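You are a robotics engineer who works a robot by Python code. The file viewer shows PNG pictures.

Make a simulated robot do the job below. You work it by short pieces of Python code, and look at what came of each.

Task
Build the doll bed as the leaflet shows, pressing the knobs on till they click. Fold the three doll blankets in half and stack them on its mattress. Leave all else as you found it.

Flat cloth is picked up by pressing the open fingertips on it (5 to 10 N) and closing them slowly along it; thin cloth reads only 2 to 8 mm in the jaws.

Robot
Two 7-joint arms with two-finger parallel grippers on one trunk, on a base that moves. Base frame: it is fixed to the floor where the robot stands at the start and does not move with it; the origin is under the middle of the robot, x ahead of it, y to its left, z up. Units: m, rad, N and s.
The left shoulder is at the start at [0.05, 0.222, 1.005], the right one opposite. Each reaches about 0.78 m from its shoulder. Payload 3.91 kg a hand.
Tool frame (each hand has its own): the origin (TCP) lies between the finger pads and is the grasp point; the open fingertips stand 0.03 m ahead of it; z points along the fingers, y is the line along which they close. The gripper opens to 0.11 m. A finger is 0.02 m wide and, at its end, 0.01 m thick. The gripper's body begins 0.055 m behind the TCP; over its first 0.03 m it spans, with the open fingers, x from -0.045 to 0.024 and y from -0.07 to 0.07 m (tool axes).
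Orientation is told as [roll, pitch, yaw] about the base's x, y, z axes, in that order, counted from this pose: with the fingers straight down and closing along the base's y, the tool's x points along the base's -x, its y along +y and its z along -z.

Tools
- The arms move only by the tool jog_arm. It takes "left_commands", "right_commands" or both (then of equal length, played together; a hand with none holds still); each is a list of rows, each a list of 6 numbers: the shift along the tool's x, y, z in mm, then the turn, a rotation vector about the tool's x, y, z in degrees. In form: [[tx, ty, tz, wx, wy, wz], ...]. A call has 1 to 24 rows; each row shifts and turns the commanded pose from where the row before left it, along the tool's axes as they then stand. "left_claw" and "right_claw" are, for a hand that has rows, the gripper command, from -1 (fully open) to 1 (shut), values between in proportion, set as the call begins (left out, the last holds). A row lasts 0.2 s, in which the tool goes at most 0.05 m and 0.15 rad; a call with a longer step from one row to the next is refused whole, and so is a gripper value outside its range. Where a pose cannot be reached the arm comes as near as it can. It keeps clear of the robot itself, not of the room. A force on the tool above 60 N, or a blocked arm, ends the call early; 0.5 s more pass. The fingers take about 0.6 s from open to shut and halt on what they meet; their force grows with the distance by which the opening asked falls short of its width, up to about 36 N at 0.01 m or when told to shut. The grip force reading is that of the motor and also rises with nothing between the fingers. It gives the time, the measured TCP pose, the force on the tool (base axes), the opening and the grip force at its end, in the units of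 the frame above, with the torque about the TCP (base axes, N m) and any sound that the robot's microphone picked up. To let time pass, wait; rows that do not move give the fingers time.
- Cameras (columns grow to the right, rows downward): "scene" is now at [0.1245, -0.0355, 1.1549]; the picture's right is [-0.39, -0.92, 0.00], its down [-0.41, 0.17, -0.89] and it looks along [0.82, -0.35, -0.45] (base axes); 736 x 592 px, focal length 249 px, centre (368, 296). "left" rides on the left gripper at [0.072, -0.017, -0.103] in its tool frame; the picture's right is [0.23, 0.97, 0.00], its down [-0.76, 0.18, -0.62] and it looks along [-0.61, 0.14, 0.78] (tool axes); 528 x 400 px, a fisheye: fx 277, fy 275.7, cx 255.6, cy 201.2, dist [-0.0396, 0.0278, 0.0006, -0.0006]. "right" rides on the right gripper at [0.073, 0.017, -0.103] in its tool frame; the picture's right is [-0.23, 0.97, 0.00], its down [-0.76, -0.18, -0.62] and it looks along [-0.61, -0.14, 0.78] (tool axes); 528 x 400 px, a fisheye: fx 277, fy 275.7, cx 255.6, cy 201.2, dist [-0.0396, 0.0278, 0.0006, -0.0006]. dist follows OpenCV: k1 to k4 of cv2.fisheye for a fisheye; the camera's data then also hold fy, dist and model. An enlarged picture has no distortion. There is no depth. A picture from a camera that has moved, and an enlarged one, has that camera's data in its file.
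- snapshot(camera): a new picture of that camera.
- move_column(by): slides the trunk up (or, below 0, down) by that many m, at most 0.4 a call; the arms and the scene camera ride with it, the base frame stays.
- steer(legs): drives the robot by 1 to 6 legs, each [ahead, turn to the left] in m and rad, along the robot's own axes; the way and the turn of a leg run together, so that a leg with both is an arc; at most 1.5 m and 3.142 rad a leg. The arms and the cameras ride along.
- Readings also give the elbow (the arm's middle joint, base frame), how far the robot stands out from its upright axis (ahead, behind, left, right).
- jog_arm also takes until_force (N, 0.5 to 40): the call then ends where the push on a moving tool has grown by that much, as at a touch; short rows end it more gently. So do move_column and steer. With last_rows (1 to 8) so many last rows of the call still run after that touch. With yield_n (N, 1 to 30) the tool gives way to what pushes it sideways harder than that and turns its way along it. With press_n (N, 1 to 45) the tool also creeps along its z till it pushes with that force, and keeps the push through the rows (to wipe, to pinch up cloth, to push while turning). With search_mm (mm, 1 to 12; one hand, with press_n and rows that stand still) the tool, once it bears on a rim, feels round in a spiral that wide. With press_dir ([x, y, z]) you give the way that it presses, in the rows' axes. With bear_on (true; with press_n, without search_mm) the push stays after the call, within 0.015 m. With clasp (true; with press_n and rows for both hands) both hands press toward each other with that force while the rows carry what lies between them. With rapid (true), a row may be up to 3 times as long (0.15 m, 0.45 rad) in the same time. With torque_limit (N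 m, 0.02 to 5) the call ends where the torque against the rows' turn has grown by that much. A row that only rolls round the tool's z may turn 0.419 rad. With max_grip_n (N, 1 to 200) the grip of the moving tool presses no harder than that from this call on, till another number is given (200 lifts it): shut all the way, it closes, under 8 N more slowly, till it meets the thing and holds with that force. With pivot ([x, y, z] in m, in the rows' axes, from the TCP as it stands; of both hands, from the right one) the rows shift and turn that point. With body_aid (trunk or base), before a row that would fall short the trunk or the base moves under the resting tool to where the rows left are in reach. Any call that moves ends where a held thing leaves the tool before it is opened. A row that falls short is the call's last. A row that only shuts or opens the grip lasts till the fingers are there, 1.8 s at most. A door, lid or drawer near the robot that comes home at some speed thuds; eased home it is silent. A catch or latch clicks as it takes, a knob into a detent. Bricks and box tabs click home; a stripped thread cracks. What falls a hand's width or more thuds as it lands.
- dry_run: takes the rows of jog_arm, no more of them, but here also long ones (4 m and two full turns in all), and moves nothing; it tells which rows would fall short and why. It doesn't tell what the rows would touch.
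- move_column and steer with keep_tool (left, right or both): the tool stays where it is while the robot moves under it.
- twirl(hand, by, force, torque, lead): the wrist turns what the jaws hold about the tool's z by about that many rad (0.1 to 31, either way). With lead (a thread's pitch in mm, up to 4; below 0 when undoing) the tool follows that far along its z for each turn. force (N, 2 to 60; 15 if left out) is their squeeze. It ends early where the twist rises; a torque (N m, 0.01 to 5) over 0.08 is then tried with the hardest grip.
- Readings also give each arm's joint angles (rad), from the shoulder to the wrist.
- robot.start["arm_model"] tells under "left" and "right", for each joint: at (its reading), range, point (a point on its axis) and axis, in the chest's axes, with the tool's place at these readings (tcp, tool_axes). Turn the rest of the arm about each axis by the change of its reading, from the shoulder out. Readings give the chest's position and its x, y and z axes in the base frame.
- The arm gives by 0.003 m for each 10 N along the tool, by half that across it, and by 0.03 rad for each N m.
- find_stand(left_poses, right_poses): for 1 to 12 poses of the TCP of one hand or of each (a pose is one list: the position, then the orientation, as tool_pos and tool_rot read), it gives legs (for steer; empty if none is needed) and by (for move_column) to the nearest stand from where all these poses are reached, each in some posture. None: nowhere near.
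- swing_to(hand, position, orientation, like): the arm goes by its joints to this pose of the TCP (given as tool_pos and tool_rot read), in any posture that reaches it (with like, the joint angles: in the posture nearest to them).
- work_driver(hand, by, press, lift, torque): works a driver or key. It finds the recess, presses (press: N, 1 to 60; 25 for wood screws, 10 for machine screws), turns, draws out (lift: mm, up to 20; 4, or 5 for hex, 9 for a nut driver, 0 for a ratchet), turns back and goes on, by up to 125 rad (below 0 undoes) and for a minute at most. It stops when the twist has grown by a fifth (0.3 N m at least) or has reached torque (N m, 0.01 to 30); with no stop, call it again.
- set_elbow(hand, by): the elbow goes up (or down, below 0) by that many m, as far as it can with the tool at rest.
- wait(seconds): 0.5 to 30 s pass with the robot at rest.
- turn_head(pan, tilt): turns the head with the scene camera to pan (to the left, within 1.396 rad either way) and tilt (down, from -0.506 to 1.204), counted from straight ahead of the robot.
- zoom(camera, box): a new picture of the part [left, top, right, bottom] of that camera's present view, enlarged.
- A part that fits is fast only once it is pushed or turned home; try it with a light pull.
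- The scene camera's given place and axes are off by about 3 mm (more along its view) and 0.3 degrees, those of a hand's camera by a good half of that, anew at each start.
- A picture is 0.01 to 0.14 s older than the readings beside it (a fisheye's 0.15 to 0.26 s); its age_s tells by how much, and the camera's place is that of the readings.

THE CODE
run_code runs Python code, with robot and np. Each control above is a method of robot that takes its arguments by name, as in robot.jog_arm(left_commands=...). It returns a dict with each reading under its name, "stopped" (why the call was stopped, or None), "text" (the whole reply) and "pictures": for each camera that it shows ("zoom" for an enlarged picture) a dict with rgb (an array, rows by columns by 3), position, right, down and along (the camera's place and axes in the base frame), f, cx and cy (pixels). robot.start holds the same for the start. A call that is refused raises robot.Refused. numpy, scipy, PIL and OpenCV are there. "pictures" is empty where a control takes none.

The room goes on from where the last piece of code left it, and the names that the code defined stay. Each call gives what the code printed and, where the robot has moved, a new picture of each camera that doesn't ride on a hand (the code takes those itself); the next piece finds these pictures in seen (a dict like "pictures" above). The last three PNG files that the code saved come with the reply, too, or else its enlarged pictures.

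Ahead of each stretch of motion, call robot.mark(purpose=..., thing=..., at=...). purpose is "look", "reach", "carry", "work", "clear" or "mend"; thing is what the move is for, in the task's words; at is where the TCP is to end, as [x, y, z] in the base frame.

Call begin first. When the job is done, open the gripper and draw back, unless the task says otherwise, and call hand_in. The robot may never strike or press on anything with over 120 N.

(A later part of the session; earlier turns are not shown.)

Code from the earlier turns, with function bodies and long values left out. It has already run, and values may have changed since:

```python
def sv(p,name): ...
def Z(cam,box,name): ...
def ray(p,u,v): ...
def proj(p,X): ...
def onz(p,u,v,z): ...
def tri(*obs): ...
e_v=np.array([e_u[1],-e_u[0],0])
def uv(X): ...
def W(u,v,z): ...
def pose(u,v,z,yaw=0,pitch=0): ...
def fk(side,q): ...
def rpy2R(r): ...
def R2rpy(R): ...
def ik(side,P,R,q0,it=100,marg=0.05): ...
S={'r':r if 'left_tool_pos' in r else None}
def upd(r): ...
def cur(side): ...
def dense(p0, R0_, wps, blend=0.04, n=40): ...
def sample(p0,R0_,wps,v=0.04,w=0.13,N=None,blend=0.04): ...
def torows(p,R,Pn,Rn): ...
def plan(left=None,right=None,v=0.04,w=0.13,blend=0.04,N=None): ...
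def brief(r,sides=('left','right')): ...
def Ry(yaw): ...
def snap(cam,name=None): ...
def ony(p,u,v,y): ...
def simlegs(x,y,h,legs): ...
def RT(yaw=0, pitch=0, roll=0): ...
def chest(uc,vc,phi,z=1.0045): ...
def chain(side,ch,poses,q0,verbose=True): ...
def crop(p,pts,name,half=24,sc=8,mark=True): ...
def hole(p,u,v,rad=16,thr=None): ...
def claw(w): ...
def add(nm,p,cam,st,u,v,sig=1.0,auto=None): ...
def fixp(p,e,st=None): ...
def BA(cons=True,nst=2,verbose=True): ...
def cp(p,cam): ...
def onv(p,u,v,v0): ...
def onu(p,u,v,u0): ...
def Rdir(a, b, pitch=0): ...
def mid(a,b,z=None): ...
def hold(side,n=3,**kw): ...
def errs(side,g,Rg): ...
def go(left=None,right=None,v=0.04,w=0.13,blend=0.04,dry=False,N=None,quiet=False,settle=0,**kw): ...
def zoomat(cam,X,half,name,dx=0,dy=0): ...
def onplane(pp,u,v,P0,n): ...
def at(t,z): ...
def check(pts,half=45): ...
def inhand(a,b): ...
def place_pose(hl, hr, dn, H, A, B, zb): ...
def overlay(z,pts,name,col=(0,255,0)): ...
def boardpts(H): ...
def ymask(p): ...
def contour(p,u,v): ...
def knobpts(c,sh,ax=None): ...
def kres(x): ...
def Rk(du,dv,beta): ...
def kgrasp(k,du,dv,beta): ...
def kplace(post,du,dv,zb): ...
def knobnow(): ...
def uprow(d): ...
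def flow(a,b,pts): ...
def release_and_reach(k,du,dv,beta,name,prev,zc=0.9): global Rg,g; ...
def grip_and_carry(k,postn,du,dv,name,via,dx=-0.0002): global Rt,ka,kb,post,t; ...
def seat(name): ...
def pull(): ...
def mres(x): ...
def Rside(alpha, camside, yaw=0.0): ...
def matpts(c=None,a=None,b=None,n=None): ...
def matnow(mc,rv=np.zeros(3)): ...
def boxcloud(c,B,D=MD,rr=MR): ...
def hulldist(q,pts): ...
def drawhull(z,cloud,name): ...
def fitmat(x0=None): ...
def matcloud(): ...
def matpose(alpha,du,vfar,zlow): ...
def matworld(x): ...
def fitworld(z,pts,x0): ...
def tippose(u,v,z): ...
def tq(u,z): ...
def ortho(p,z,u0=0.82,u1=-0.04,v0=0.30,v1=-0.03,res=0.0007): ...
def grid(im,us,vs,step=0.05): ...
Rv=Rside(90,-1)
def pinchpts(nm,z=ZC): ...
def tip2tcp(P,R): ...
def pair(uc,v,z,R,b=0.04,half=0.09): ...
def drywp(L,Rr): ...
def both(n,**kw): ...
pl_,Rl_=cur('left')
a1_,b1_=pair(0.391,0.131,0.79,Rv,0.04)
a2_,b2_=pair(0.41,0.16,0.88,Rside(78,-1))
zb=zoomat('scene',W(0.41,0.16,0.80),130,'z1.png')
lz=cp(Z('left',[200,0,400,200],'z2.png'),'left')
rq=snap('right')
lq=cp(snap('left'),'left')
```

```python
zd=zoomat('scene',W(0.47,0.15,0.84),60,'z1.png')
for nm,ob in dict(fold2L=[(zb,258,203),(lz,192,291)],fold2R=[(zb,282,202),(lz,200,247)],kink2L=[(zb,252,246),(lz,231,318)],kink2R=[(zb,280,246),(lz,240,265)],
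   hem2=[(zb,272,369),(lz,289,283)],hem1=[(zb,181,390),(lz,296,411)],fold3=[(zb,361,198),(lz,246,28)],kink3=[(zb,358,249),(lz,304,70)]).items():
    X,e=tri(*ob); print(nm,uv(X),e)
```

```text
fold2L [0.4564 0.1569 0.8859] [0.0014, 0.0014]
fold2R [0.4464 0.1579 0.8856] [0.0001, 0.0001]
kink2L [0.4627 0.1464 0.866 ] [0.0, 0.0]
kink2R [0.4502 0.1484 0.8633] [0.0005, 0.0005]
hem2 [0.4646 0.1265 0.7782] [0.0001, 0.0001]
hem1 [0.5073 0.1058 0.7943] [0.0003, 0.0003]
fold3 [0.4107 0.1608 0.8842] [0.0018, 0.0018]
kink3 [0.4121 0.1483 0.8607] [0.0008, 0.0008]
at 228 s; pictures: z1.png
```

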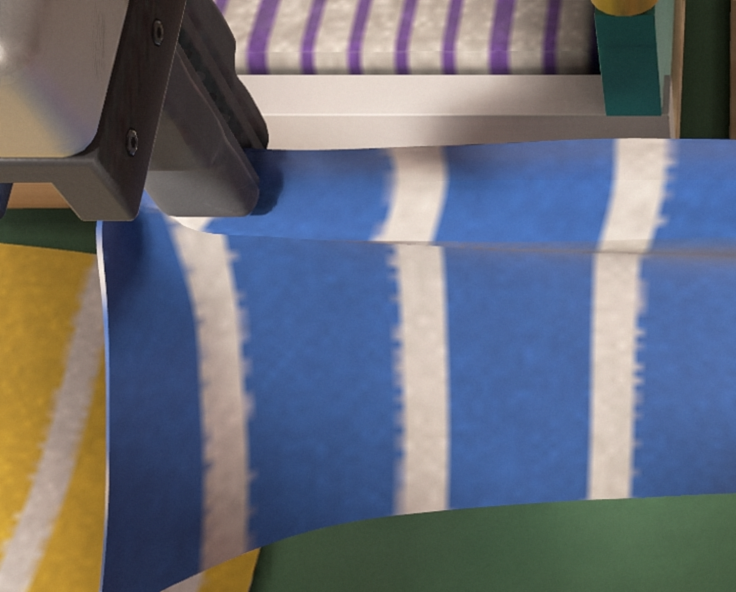

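```python
UB=0.571
R75=Rside(76,-1)
def gopair(seq,**kw): return go(left=[a for a,b in seq],right=[b for a,b in seq],**kw)
seq=[pair(UB,0.185,0.885,R75,0.04),pair(UB,0.27,0.872,R75,0.03),pair(UB,0.36,0.842,R75)]
d=gopair(seq+[pair(UB,0.433,0.79,R75)],dry=True); assert 'every row is in reach' in d['text']
robot.mark(purpose='carry',thing='blue doll blanket',at=list(pair(UB,0.433,0.79,R75)[0][0]))
r=gopair(seq,v=0.022,settle=2)
snap('left','l.png'); snap('right','r.png')
zb=zoomat('scene',W(0.57,0.33,0.81),110,'z1.png')
```

```text
12 rows; every row is in reach
t 232.1 stopped: None
  left uv [0.6603 0.3526 0.8703] rot [-0.243  0.    -0.195] F [-1.5, 0.0, -1.1] T [0.1, -0.04, 0.21] w 0.0024 gf 35.9 q [1.751, 0.628, -1.731, 1.368, -1.546, 1.34, -1.009]
  right uv [0.4804 0.3529 0.8702] rot [-0.246  0.003 -0.19 ] F [1.9, 0.6, 1.8] T [0.09, 0.25, -0.08] w 0.0022 gf 36.3 q [1.658, 0.056, -1.576, 1.152, 1.415, -1.538, -0.297]
  >> left joints allow a turn about the tool's z of: [1.92, -4.014]
  >> right joints allow a turn about the tool's z of: [3.316, -2.618]
  >> stops so far: 1
at 232 s; pictures: scene, l.png, r.png, z1.png
```

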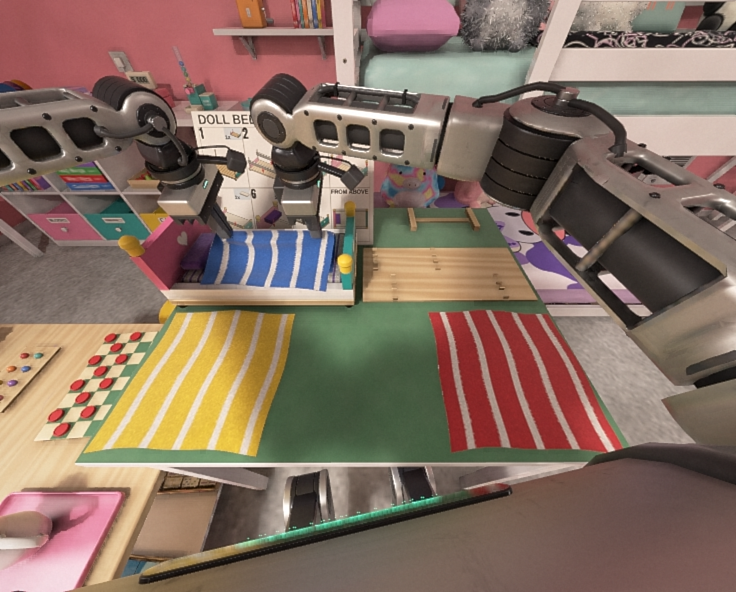

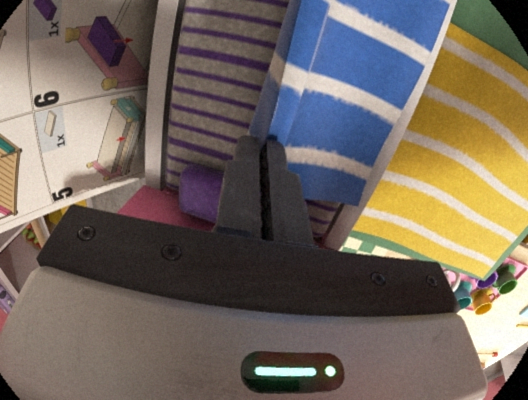

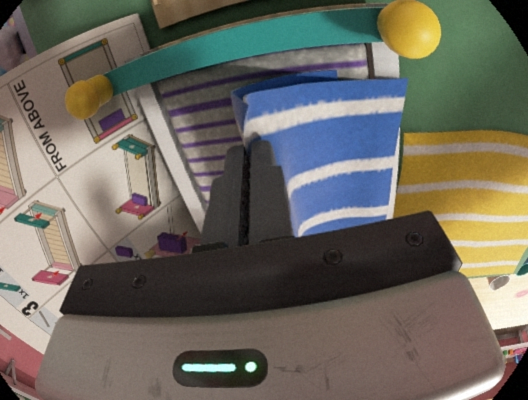

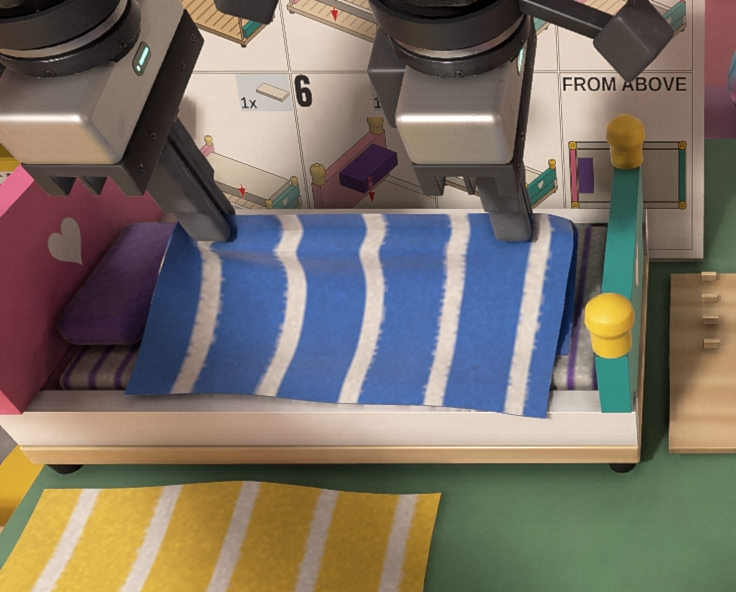

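```python
rq=snap('right')
print('bottom R',uv(tri((zb,570,354),(rq,337,70))[0]),'top R',uv(tri((zb,546,418),(rq,409,78))[0]),'top L',uv(onz(zb,126,393,0.78)))
r=gopair([pair(UB,0.41,0.812,R75,0.02),pair(UB,0.433,0.791,R75)],v=0.016,settle=2)
snap('left','l.png'); rq=snap('right','r.png')
zb=zoomat('scene',W(0.57,0.35,0.80),110,'z1.png')
```

```text
bottom R [0.4503 0.3119 0.7815] top R [0.4593 0.2617 0.7778] top L [0.7103 0.2794 0.78  ]
t 234.2 stopped: None
  left uv [0.6612 0.426  0.8238] rot [-0.253  0.    -0.187] F [0.7, -1.0, 6.6] T [0.34, 0.21, 0.11] w 0.0024 gf 36.1 q [1.613, 0.365, -1.717, 0.857, -1.536, 1.258, -1.241]
  right uv [0.4807 0.4262 0.8227] rot [-0.248  0.003 -0.192] F [1.4, 0.3, 4.6] T [-0.11, 0.2, -0.01] w 0.0022 gf 36.4 q [1.555, -0.129, -1.585, 0.613, 1.37, -1.405, -0.634]
  >> left joints allow a turn about the tool's z of: [1.745, -4.189]
  >> right joints allow a turn about the tool's z of: [3.665, -2.269]
  >> stops so far: 1
at 234 s; pictures: scene, l.png, r.png, z1.png
```

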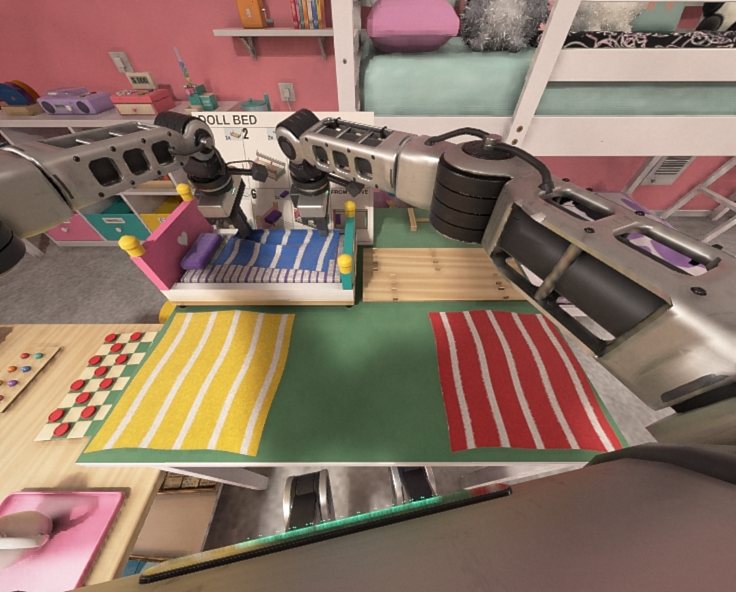

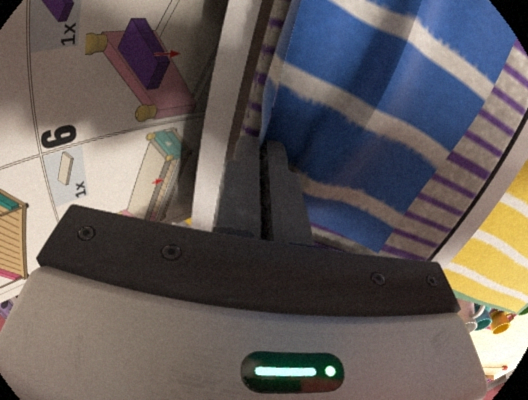

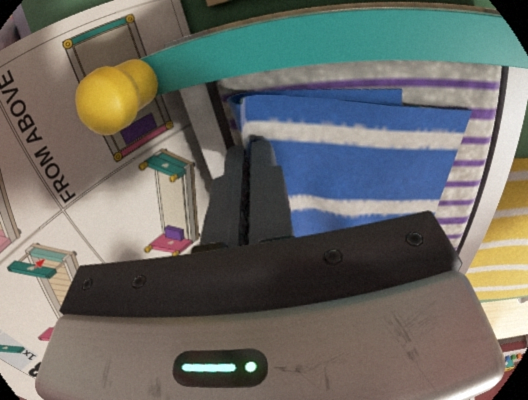

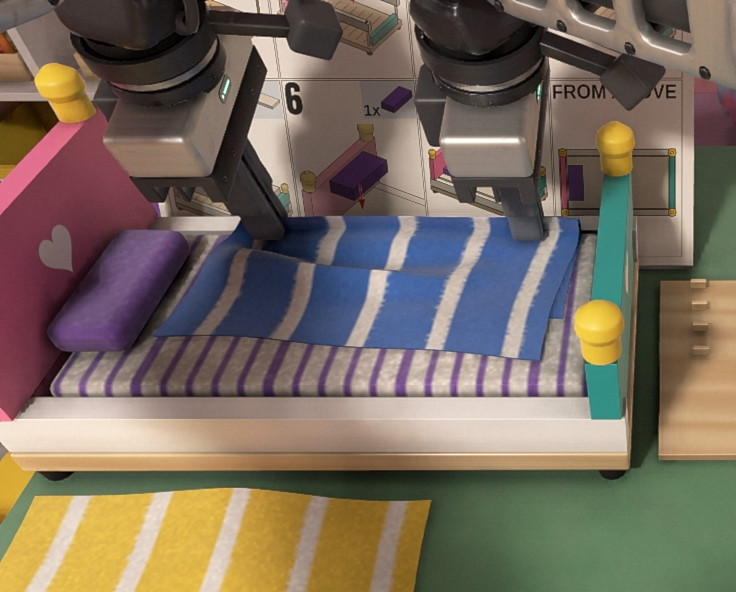

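```python
print('bottom R',uv(tri((zb,563,319),(rq,401,89))[0]),'top R',uv(tri((zb,540,360),(rq,472,109))[0]),'top L',uv(onz(zb,155,335,0.784)))
robot.mark(purpose='clear',thing='blue doll blanket',at=list(pair(UB,0.40,0.87,R75)[0][0]))
r=gopair([pair(UB,0.436,0.803,R75)],v=0.006,left_claw=claw(0.03),right_claw=claw(0.03),max_grip_n=200,quiet=True)
r=gopair([pair(UB,0.436,0.83,R75,0.015),pair(UB,0.41,0.87,R75)],v=0.02,settle=2)
lq=cp(snap('left','l.png'),'left'); rq=snap('right','r.png')
zb=zoomat('scene',W(0.57,0.37,0.79),90,'z1.png')
```

```text
bottom R [0.4517 0.3529 0.7801] top R [0.4615 0.3113 0.7826] top L [0.7074 0.3326 0.784 ]
t 237.1 stopped: None
  left uv [0.6617 0.4033 0.8993] rot [-0.244 -0.002 -0.185] F [0.2, -1.2, 0.1] T [0.15, 0.09, 0.07] w 0.0305 gf 0.0 q [1.768, 0.445, -1.723, 1.011, -1.48, 1.384, -1.178]
  right uv [0.4809 0.4029 0.8987] rot [-0.244 -0.002 -0.192] F [-0.3, -1.7, -1.4] T [0.2, -0.09, -0.14] w 0.0302 gf 0.1 q [1.676, -0.058, -1.508, 0.803, 1.398, -1.559, -0.539]
  >> left joints allow a turn about the tool's z of: [1.745, -4.189]
  >> right joints allow a turn about the tool's z of: [3.491, -2.443]
  >> stops so far: 1
at 237 s; pictures: scene, l.png, r.png, z1.png
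```

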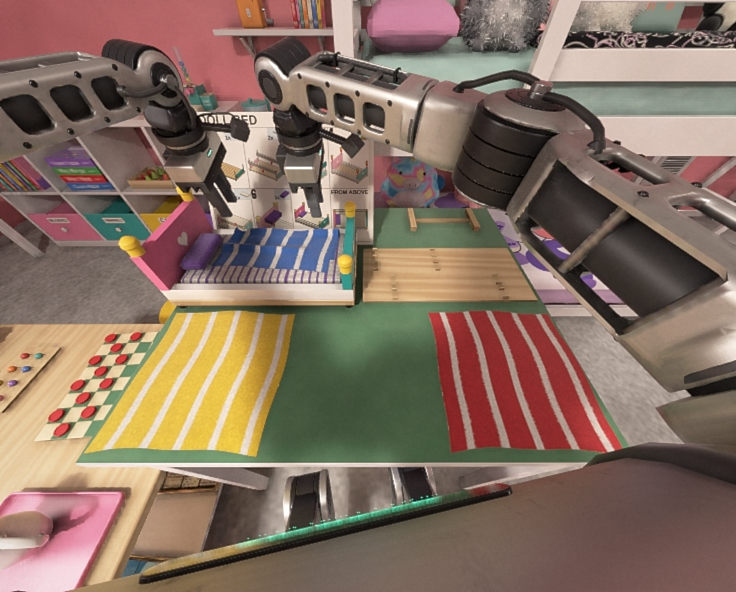

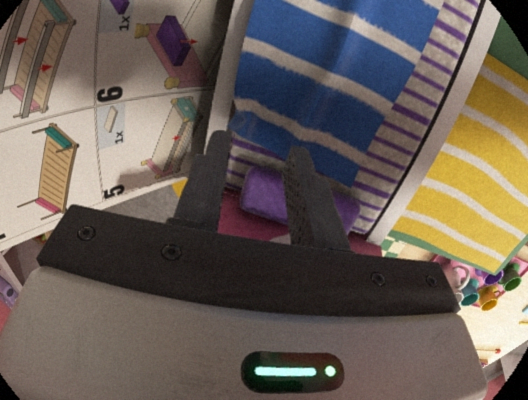

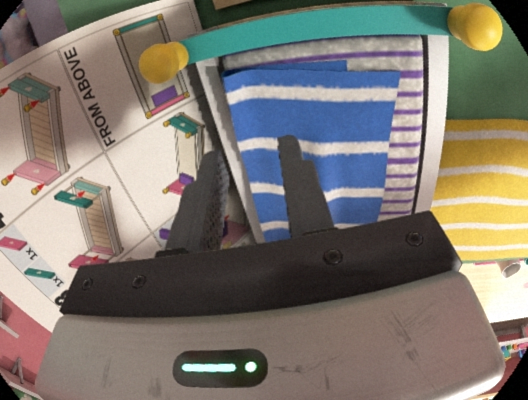

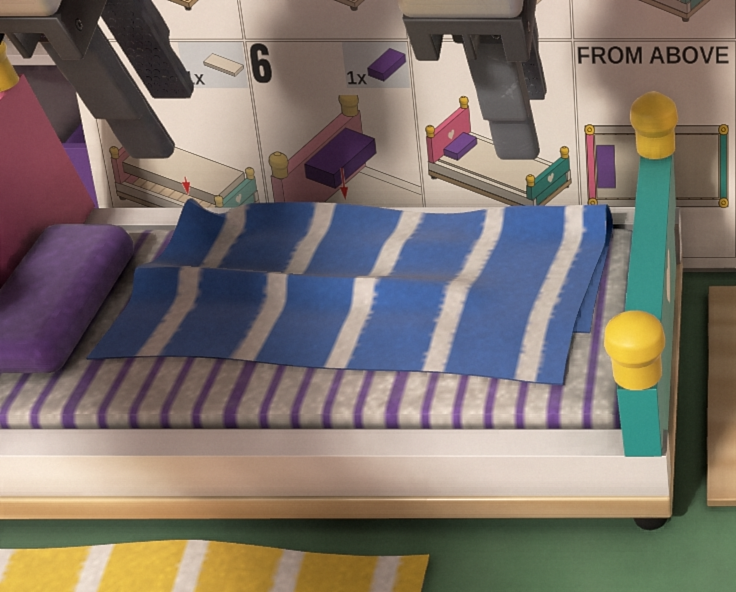

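```python
rz=Z('right',[200,30,420,180],'z1.png'); lz=cp(Z('left',[210,0,450,220],'z2.png'),'left')
zc=zoomat('scene',W(0.68,0.39,0.79),35,'z3.png')
```

```text
at 237 s; pictures: z1.png, z2.png, z3.png
```

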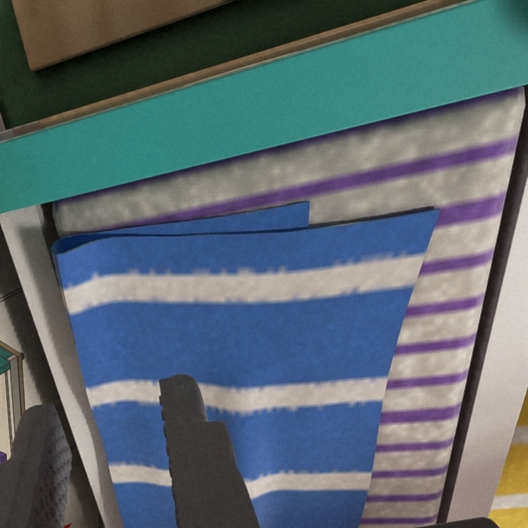

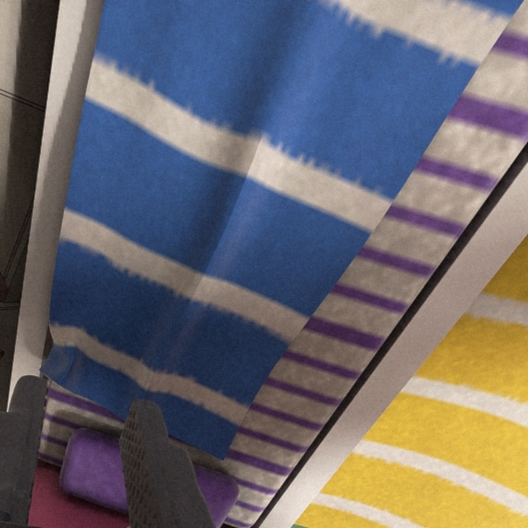

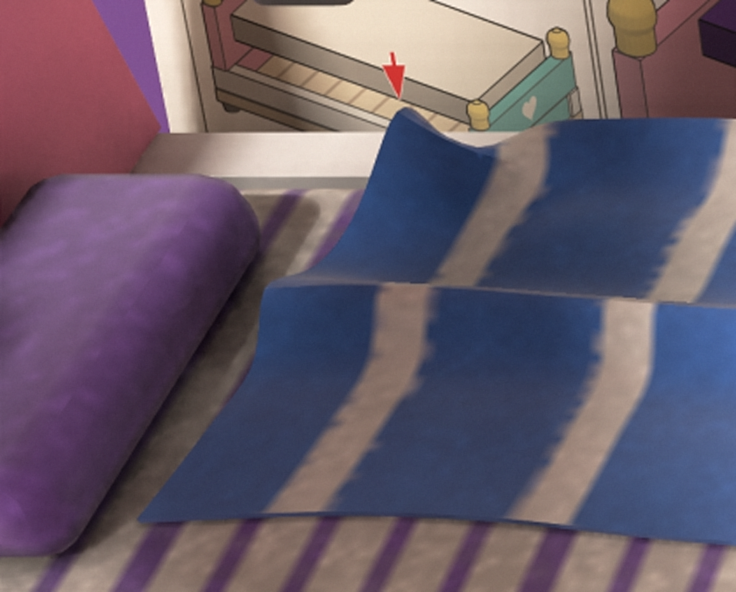

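```python
for nm,ob in dict(botR=[(zb,590,331),(rz,309,202)],topR=[(zb,562,384),(rz,439,208)],foldR=[(zb,609,206),(rz,54,244)],fold5=[(zb,574,206),(rz,68,299)],fold4=[(zb,495,209),(rz,88,397)],
  topL=[(zc,140,520),(lz,222,460)],foldL=[(zc,404,108),(lz,43,370)],fold1=[(zc,522,135),(lz,52,333)],ridge1=[(zc,403,286),(lz,148,380)],ridge2=[(zc,628,299),(lz,200,287)],ridge3=[(zb,366,279),(lz,256,153)],fold2=[(zb,324,204),(lz,63,222)],fold3=[(zb,411,212),(lz,91,77)],hem3=[(zb,342,367),(lz,381,217)]).items():
    X,e=tri(*ob); print(nm,uv(X),e)
```

```text
botR [0.4516 0.3534 0.7813] [0.0008, 0.0008]
topR [0.4616 0.3119 0.7818] [0.0004, 0.0004]
foldR [0.4463 0.447  0.7959] [0.0003, 0.0003]
fold5 [0.4673 0.448  0.7953] [0.0001, 0.0001]
fold4 [0.5162 0.455  0.7888] [0.0006, 0.0006]
topL [0.7097 0.3302 0.7823] [0.0002, 0.0002]
foldL [0.6854 0.4462 0.8013] [0.0031, 0.0031]
fold1 [0.6646 0.4474 0.7937] [0.0009, 0.0009]
ridge1 [0.6719 0.3903 0.7946] [0.0004, 0.0004]
ridge2 [0.6213 0.3827 0.7971] [0.0001, 0.0001]
ridge3 [0.5727 0.381  0.7944] [0.0007, 0.0007]
fold2 [0.6139 0.4517 0.7944] [0.0009, 0.0009]
fold3 [0.5644 0.4522 0.7886] [0.0006, 0.0006]
hem3 [0.5773 0.3233 0.7822] [0.0017, 0.0017]
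at 237 s; pictures: none, as the robot has not moved
```

```python
print([np.round(uv(onz(zb,u,v,0.7822))[:2],4) for u,v in[(528,381),(500,378),(470,375),(165,358),(150,358),(130,359)]])
HL=W(0.6756,0.352,0.785); HR=W(0.4956,0.338,0.785)
robot.mark(purpose='mend',thing='blue doll blanket',at=list(tip2tcp(HL,Rv)))
r=go(left=[(tip2tcp(HL,Rv)+[0,0,0.04],Rv,0.02),(tip2tcp(HL,Rv)+[0,0,0.002],Rv)],right=[(tip2tcp(HR,Rv)+[0,0,0.04],Rv,0.02),(tip2tcp(HR,Rv)+[0,0,0.002],Rv)],v=0.025,left_claw=claw(0.033),right_claw=claw(0.033),quiet=True)
r=both(7,press_n=6)
lq=cp(snap('left','l.png'),'left'); rq=snap('right','r.png')
zb=zoomat('scene',W(0.57,0.37,0.79),90,'z1.png')
```

```text
[array([0.4786, 0.3135]), array([0.4931, 0.3157]), array([0.5088, 0.3179]), array([0.6693, 0.3307]), array([0.6771, 0.3307]), array([0.6872, 0.33  ])]
t 240.6 stopped: None
  left uv [0.6749 0.3518 0.814 ] rot [-0.005  0.003 -0.194] F [-0.5, -1.5, 7.2] T [-0.08, 0.03, 0.11] w 0.0336 gf 0.2 q [1.642, 0.499, -1.765, 1.07, -1.436, 1.457, -1.192]
  right uv [0.4955 0.3377 0.8142] rot [-0.007 -0.002 -0.194] F [1.0, -0.2, 5.5] T [-0.25, 0.22, -0.01] w 0.0331 gf 0.1 q [1.524, -0.052, -1.529, 0.906, 1.503, -1.573, -0.435]
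  >> left joints allow a turn about the tool's z of: [1.745, -4.189]
  >> right joints allow a turn about the tool's z of: [3.491, -2.443]
  >> stops so far: 1
at 241 s; pictures: scene, l.png, r.png, z1.png
```

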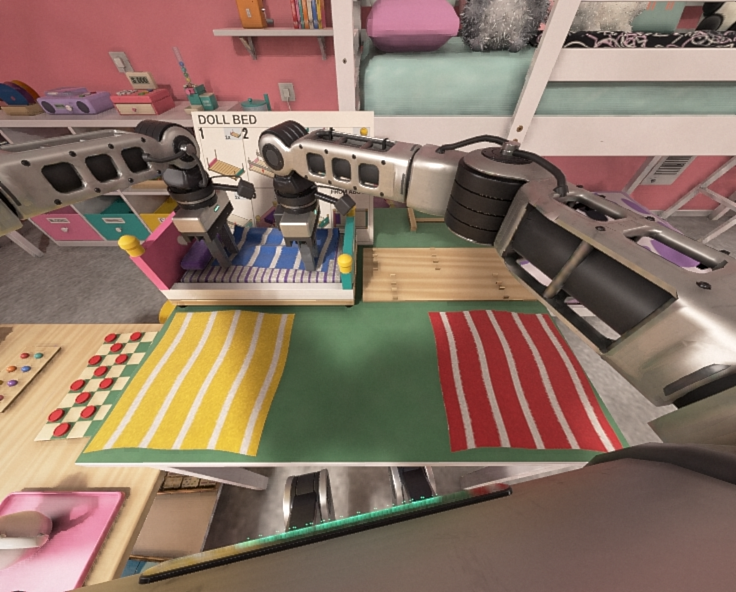

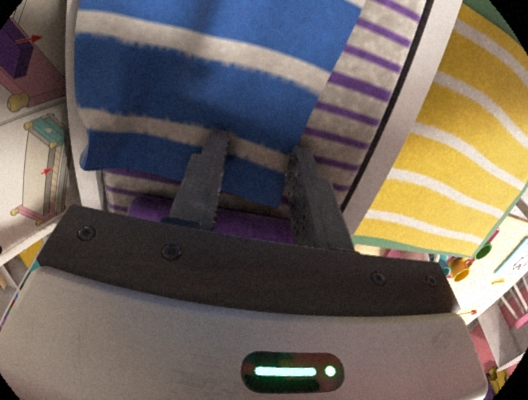

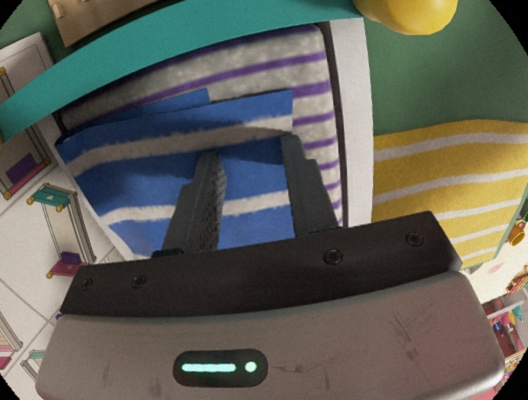

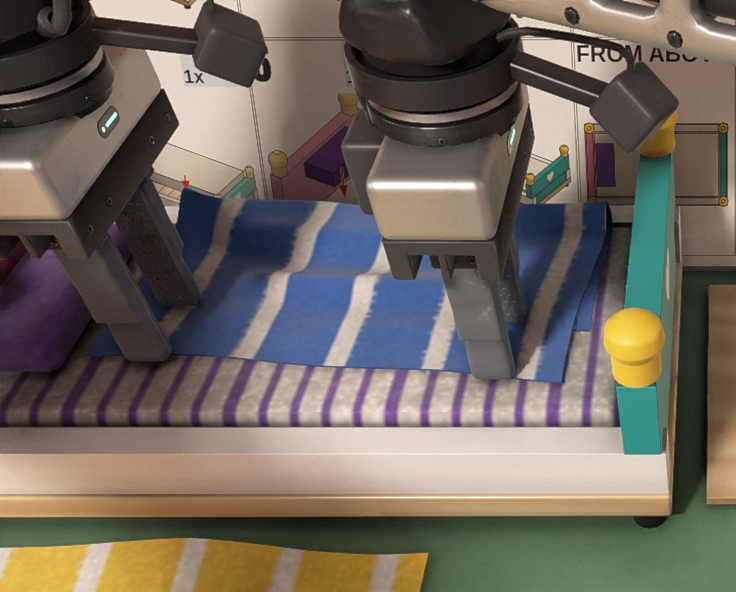

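```python
def slide(dl,dr,n,**kw):
    c={}
    for s,d in(('left',dl),('right',dr)):
        p,R=cur(s); x=R.T@d*1000/n; c[s+'_commands']=[[float(x[0]),float(x[1]),float(x[2]),0,0,0]]*n+[[0]*6]*2
    r=upd(robot.jog_arm(**c,**kw)); brief(r); return r
r=slide(-0.032*e_v,-0.018*e_v,5,press_n=5)
lq=cp(snap('left','l.png'),'left'); rq=snap('right','r.png')
zb=zoomat('scene',W(0.57,0.37,0.79),90,'z1.png')
```

```text
t 242.2 stopped: None
  left uv [0.6751 0.3203 0.8134] rot [-0.003  0.002 -0.192] F [-0.9, -1.0, 4.3] T [-0.07, 0.09, 0.17] w 0.0329 gf 0.2 q [1.662, 0.611, -1.772, 1.283, -1.456, 1.447, -1.091]
  right uv [0.4954 0.3204 0.8138] rot [-0.007 -0.003 -0.192] F [0.4, -3.0, 5.9] T [0.24, 0.06, 0.0] w 0.0334 gf 0.6 q [1.518, -0.016, -1.525, 1.023, 1.496, -1.578, -0.356]
  >> left joints allow a turn about the tool's z of: [1.92, -4.014]
  >> right joints allow a turn about the tool's z of: [3.316, -2.618]
  >> stops so far: 1
at 242 s; pictures: scene, l.png, r.png, z1.png
```

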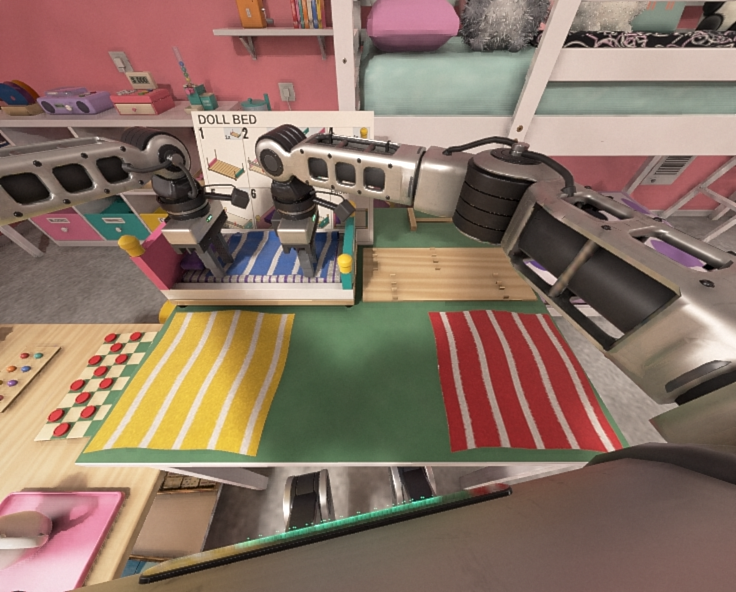

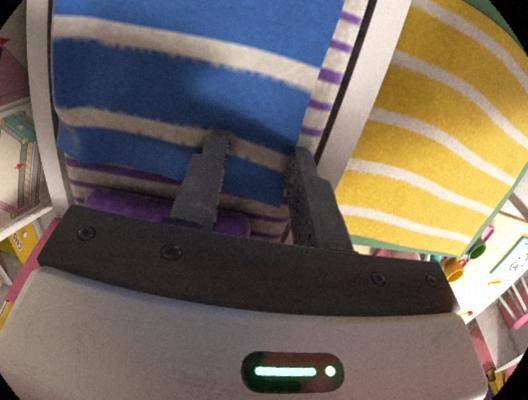

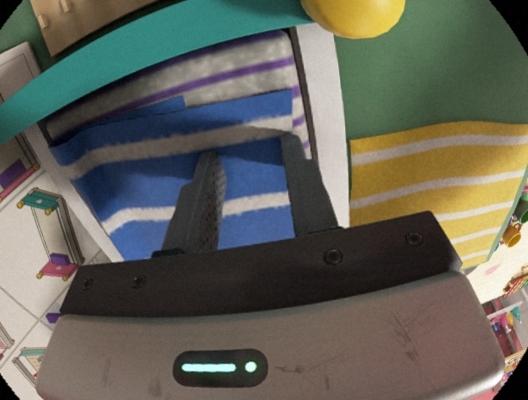

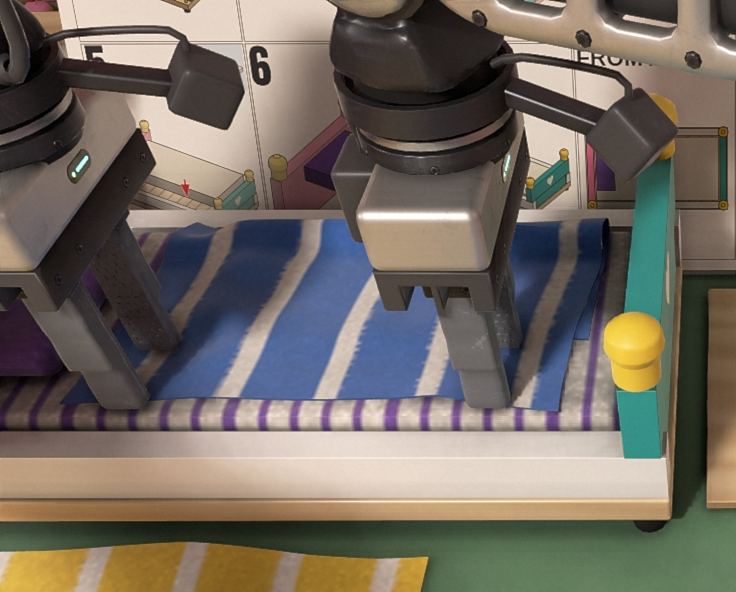

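```python
r=both(5,press_n=7,left_claw=1.0,right_claw=1.0,max_grip_n=30)
lq=cp(snap('left'),'left'); rq=snap('right')
lz=cp(Z('left',[170,50,370,250],'z2.png'),'left'); rz=Z('right',[150,50,350,250],'z3.png')
zb=zoomat('scene',W(0.57,0.35,0.79),90,'z1.png')
```

```text
t 244.4 stopped: None
  left uv [0.6732 0.3197 0.8136] rot [-0.004  0.003 -0.19 ] F [-2.7, 1.0, 7.1] T [0.05, 0.07, 0.2] w 0.0019 gf 36.0 q [1.66, 0.611, -1.77, 1.286, -1.456, 1.447, -1.086]
  right uv [0.4962 0.3195 0.8134] rot [-0.002 -0.007 -0.19 ] F [2.9, -2.1, 7.3] T [0.34, 0.02, 0.11] w 0.0 gf 26.7 q [1.515, -0.017, -1.522, 1.018, 1.497, -1.578, -0.361]
  >> left joints allow a turn about the tool's z of: [1.92, -4.014]
  >> right joints allow a turn about the tool's z of: [3.316, -2.618]
  >> stops so far: 1
at 244 s; pictures: scene, z2.png, z3.png, z1.png
```

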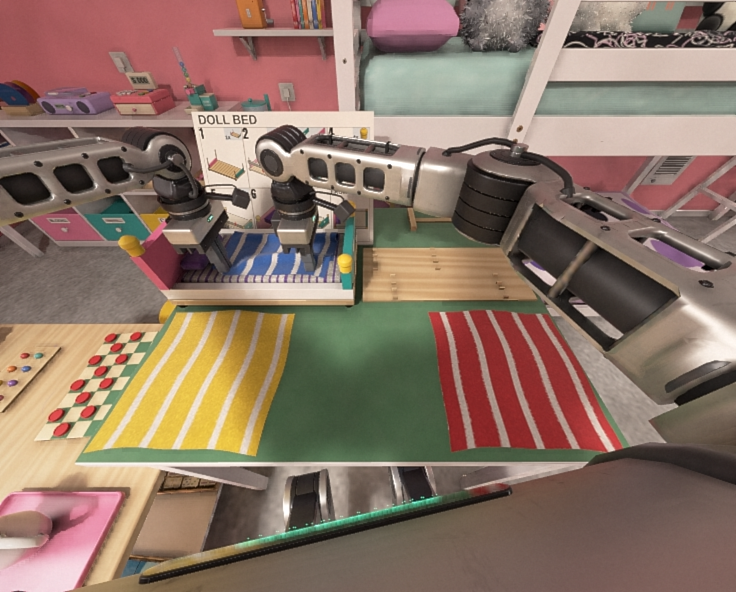

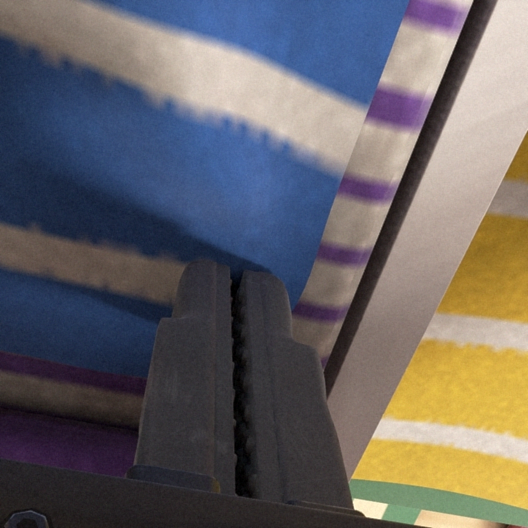

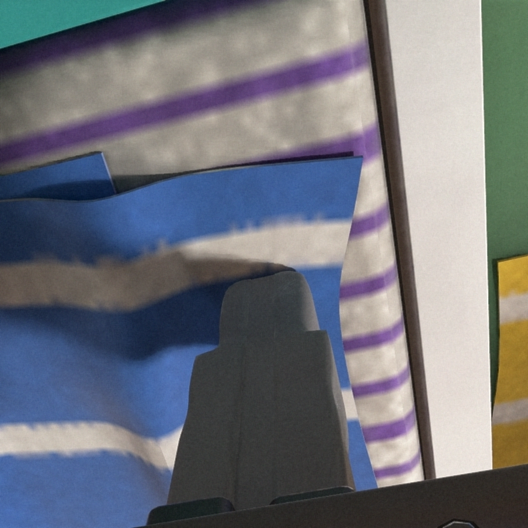

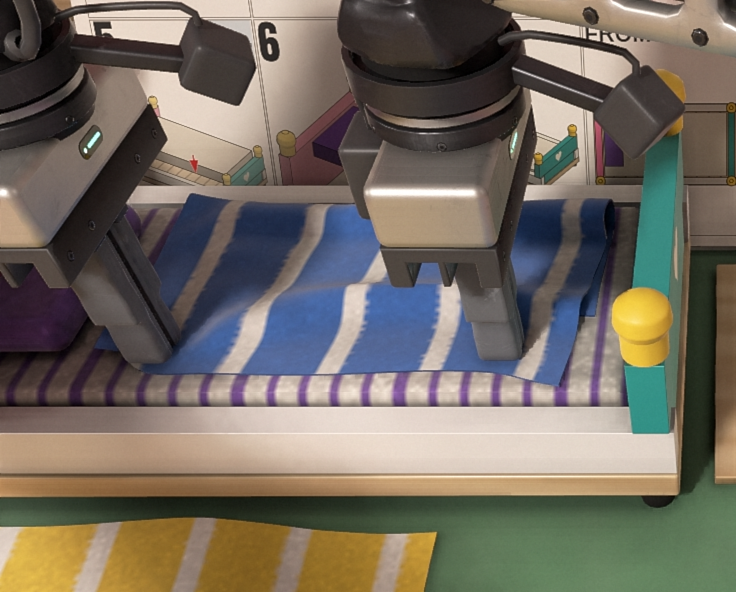

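```python
import inspect
z=zoomat('scene',W(0.585,0.35,0.79),62,'a.png')
l=snap('left','b.png'); r_=snap('right','c.png')
print(uv(cur('left')[0]),uv(cur('right')[0]))
```

```text
[0.6732 0.3197 0.8136] [0.4962 0.3195 0.8134]
at 244 s; pictures: a.png, b.png, c.png
```

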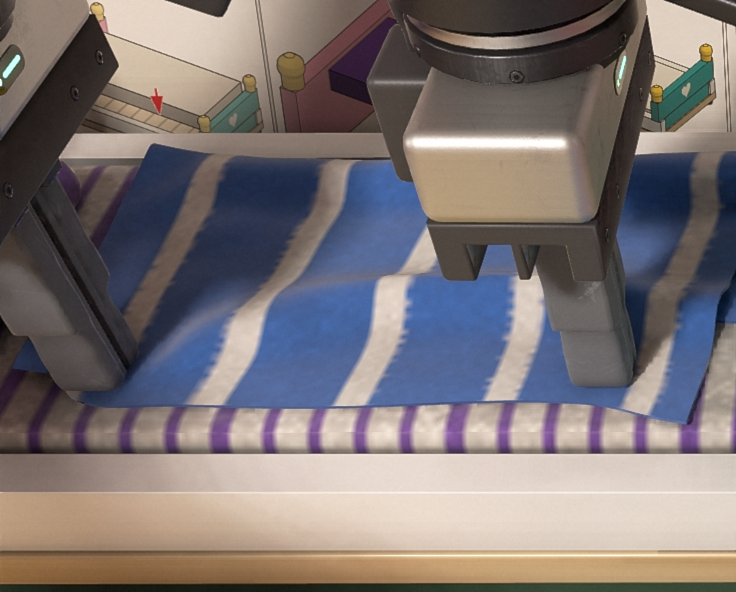

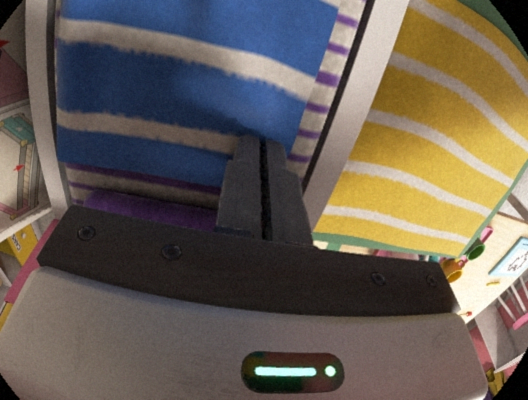

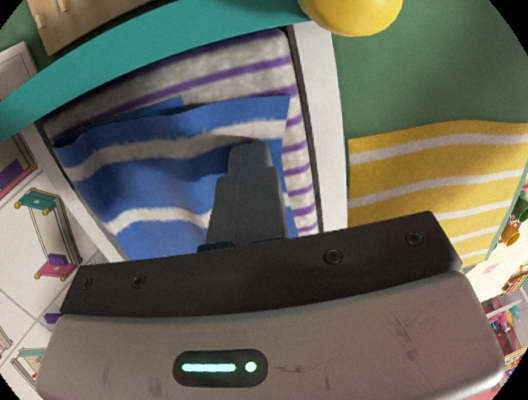

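```python
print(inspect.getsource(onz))
for q in [(690,420),(640,413),(600,406),(500,402),(350,404),(200,405),(85,402),(15,365),(153,145),(350,158),(700,152)]:
    print(q,uv(onz(z,q,0.784)))
zr=Z('right',[30,60,330,280],'a.png')
for q in [(289,96),(181,97),(186,106),(55,147),(287,150),(296,235)]:
    print('r',q,uv(onz(r_,q,0.784)))
print(S['r']['text'])
```

```text
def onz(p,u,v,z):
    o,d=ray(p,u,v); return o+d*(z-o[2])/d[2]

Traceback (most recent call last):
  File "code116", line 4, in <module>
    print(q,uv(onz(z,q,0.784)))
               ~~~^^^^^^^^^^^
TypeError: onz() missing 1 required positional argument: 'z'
at 244 s; pictures: none, as the robot has not moved
```

```python
for q in [(690,420),(640,413),(600,406),(500,402),(350,404),(200,405),(85,402),(15,365),(153,145),(350,158),(700,152)]:
    print(q,uv(onz(z,*q,0.784)))
zr=Z('right',[30,60,330,280],'a.png')
for q in [(289,96),(181,97),(186,106),(55,147),(287,150),(296,235)]:
    print('r',q,uv(onz(r_,*q,0.784)))
print(S['r']['text'])
```

```text
(690, 420) [0.4631 0.2936 0.784 ]
(640, 413) [0.4806 0.297  0.784 ]
(600, 406) [0.4948 0.3004 0.784 ]
(500, 402) [0.5295 0.3024 0.784 ]
(350, 404) [0.5808 0.3014 0.784 ]
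(200, 405) [0.6322 0.3009 0.784 ]
(85, 402) [0.6723 0.3024 0.784 ]
(15, 365) [0.7042 0.3212 0.784 ]
(153, 145) [0.7026 0.4544 0.784 ]
(350, 158) [0.619  0.4453 0.784 ]
(700, 152) [0.4768 0.4494 0.784 ]
r (289, 96) [0.4661 0.2958 0.784 ]
r (181, 97) [0.4533 0.348  0.784 ]
r (186, 106) [0.4588 0.3471 0.784 ]
r (55, 147) [0.4538 0.4431 0.784 ]
r (287, 150) [0.4964 0.3023 0.784 ]
r (296, 235) [0.5632 0.3066 0.784 ]
time_s: 244.4
left_tool_pos: [1.1427, -0.3776, 0.8136]
left_tool_rot: [-0.004, 0.003, -0.19]
left_wrist_force: [-2.7, 1.0, 7.1]
left_mean force: [-2.49, 0.96, 6.84]
left_ft_torque: [0.05, 0.07, 0.2]
left_grip_width: 0.0019
left_grip_force: 36.0
left_joint angles: [1.66, 0.611, -1.77, 1.286, -1.456, 1.447, -1.086]
left_elbow: [1.307, -0.142, 1.035]
right_tool_pos: [0.9689, -0.3438, 0.8134]
right_tool_rot: [-0.002, -0.007, -0.19]
right_wrist_force: [2.9, -2.1, 7.3]
right_mean force: [2.29, -2.09, 6.93]
right_ft_torque: [0.34, 0.02, 0.11]
right_grip_width: 0.0
right_grip_force: 26.7
right_joint angles: [1.515, -0.017, -1.522, 1.018, 1.497, -1.578, -0.361]
right_elbow: [0.733, -0.176, 1.0]
left joints allow a turn about the tool's z of: [1.92, -4.014]
right joints allow a turn about the tool's z of: [3.316, -2.618]
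trunk travel left (down, up): [-0.26, 0.223]
robot x, y, heading: [0.9342, 0.1652, -1.583]
stands out: [0.6, 0.29, 0.44, 0.29]
chest position: [0.935, 0.1685, 1.0162]
chest axes: [[-0.0146, -0.9999, 0.0013], [0.9999, -0.0146, 0.0003], [-0.0003, 0.0013, 1.0]]
head pan, tilt: [-0.178, 0.848]
stops so far: 1
at 244 s; pictures: a.png
```

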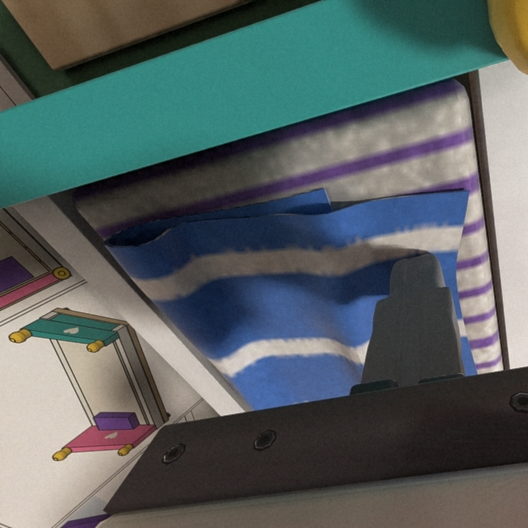

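```python
tg=W(0.494,0.334,0.8170)
robot.mark(purpose='mend',thing='blue doll blanket',at=[float(x) for x in tg])
r=go(right=[(W(0.4955,0.323,0.826),Rv,0.004),(W(0.494,0.334,0.825),Rv,0.004),(tg,Rv)],v=0.006,right_claw=claw(0.045),max_grip_n=30,settle=1)
r=hold('right',7,press_n=8)
p=snap('right','a.png')
```

```text
t 246.7 stopped: None
  right uv [0.4935 0.3341 0.8143] rot [-0.003  0.005 -0.192] F [0.1, -0.2, 6.3] T [0.14, -0.01, -0.01] w 0.0449 gf 0.0 q [1.518, -0.044, -1.517, 0.93, 1.491, -1.588, -0.422]
  >> right joints allow a turn about the tool's z of: [3.491, -2.443]
  >> stops so far: 1
t 248.2 stopped: None
  right uv [0.4937 0.3347 0.8141] rot [-0.007  0.005 -0.19 ] F [0.1, -0.1, 7.8] T [0.06, 0.02, 0.01] w 0.0449 gf 0.0 q [1.517, -0.045, -1.517, 0.929, 1.487, -1.587, -0.424]
  >> right joints allow a turn about the tool's z of: [3.491, -2.443]
  >> stops so far: 1
at 248 s; pictures: scene, a.png
```

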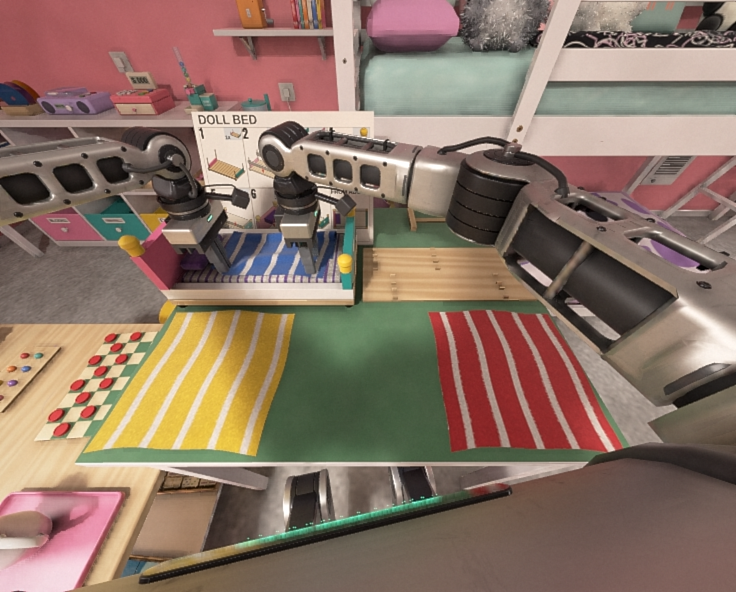

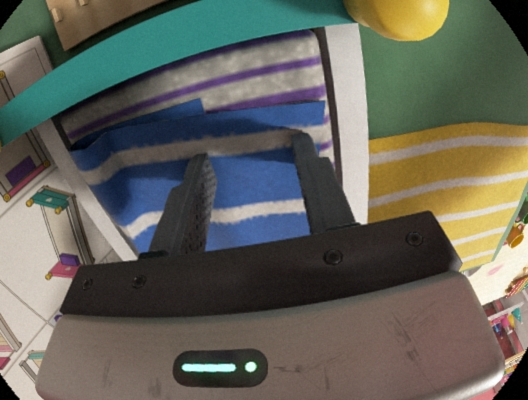

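```python
r=hold('right',8,press_n=8,right_claw=1,max_grip_n=30)
p=Z('right',[30,40,380,300],'a.png')
z=zoomat('scene',W(0.585,0.35,0.79),62,'b.png')
```

```text
t 251.2 stopped: None
  right uv [0.4935 0.3348 0.8137] rot [ 0.002  0.003 -0.19 ] F [0.1, -0.3, 8.2] T [0.14, 0.02, 0.0] w 0.0024 gf 29.0 q [1.515, -0.047, -1.513, 0.918, 1.491, -1.588, -0.433]
  >> right joints allow a turn about the tool's z of: [3.491, -2.443]
  >> stops so far: 1
at 251 s; pictures: scene, a.png, b.png
```

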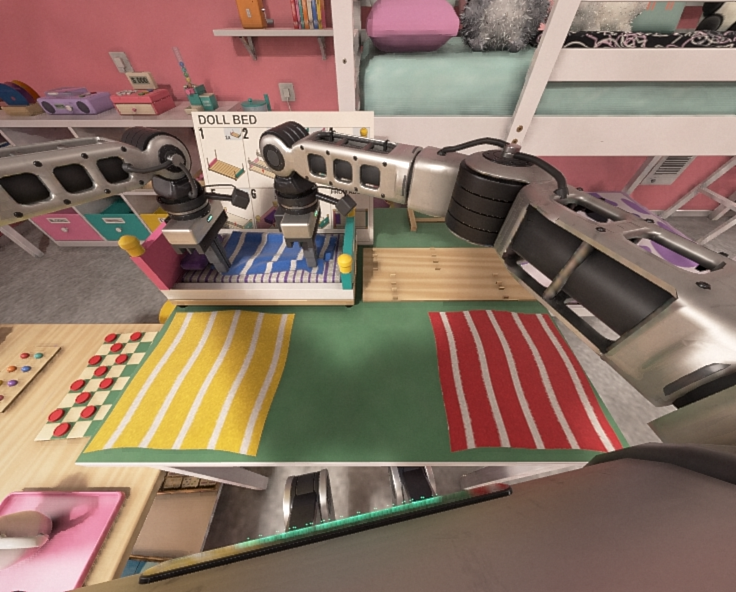

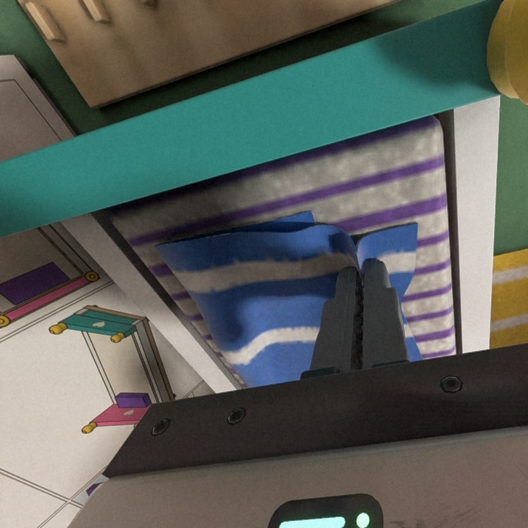

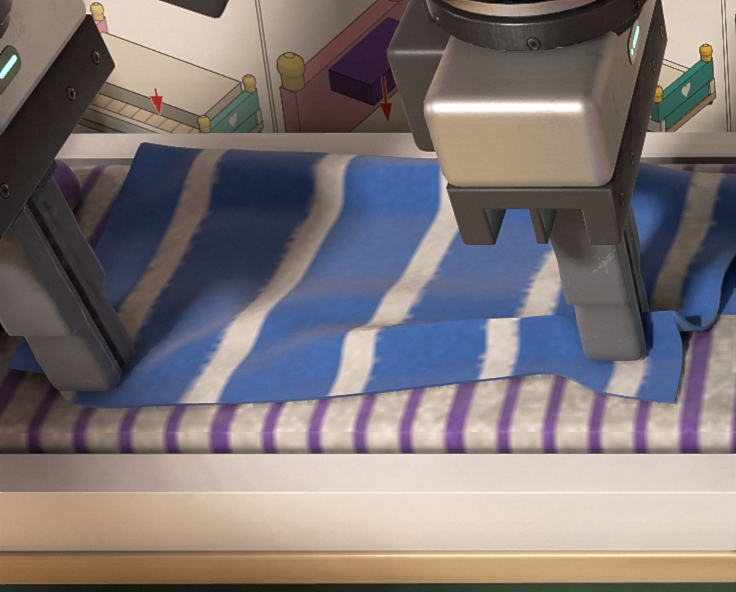

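```python
def pr(v,z,a,b=0.04,uc=UB,half=0.09): return pair(uc,v,z,Rside(a,-1),b,half)
for a in (75,65,55,45):
    print('pitch',a)
    seq=[pr(0.33,0.86,85,uc=0.582),pr(0.305,0.96,(a+85)/2,uc=0.576),pr(0.285,1.025,a)]
    drywp([x for x,y in seq],[y for x,y in seq])
```

```text
pitch 75
every row is in reach
pitch 65
every row is in reach
pitch 55
every row is in reach
pitch 45
every row is in reach
at 251 s; pictures: scene
```

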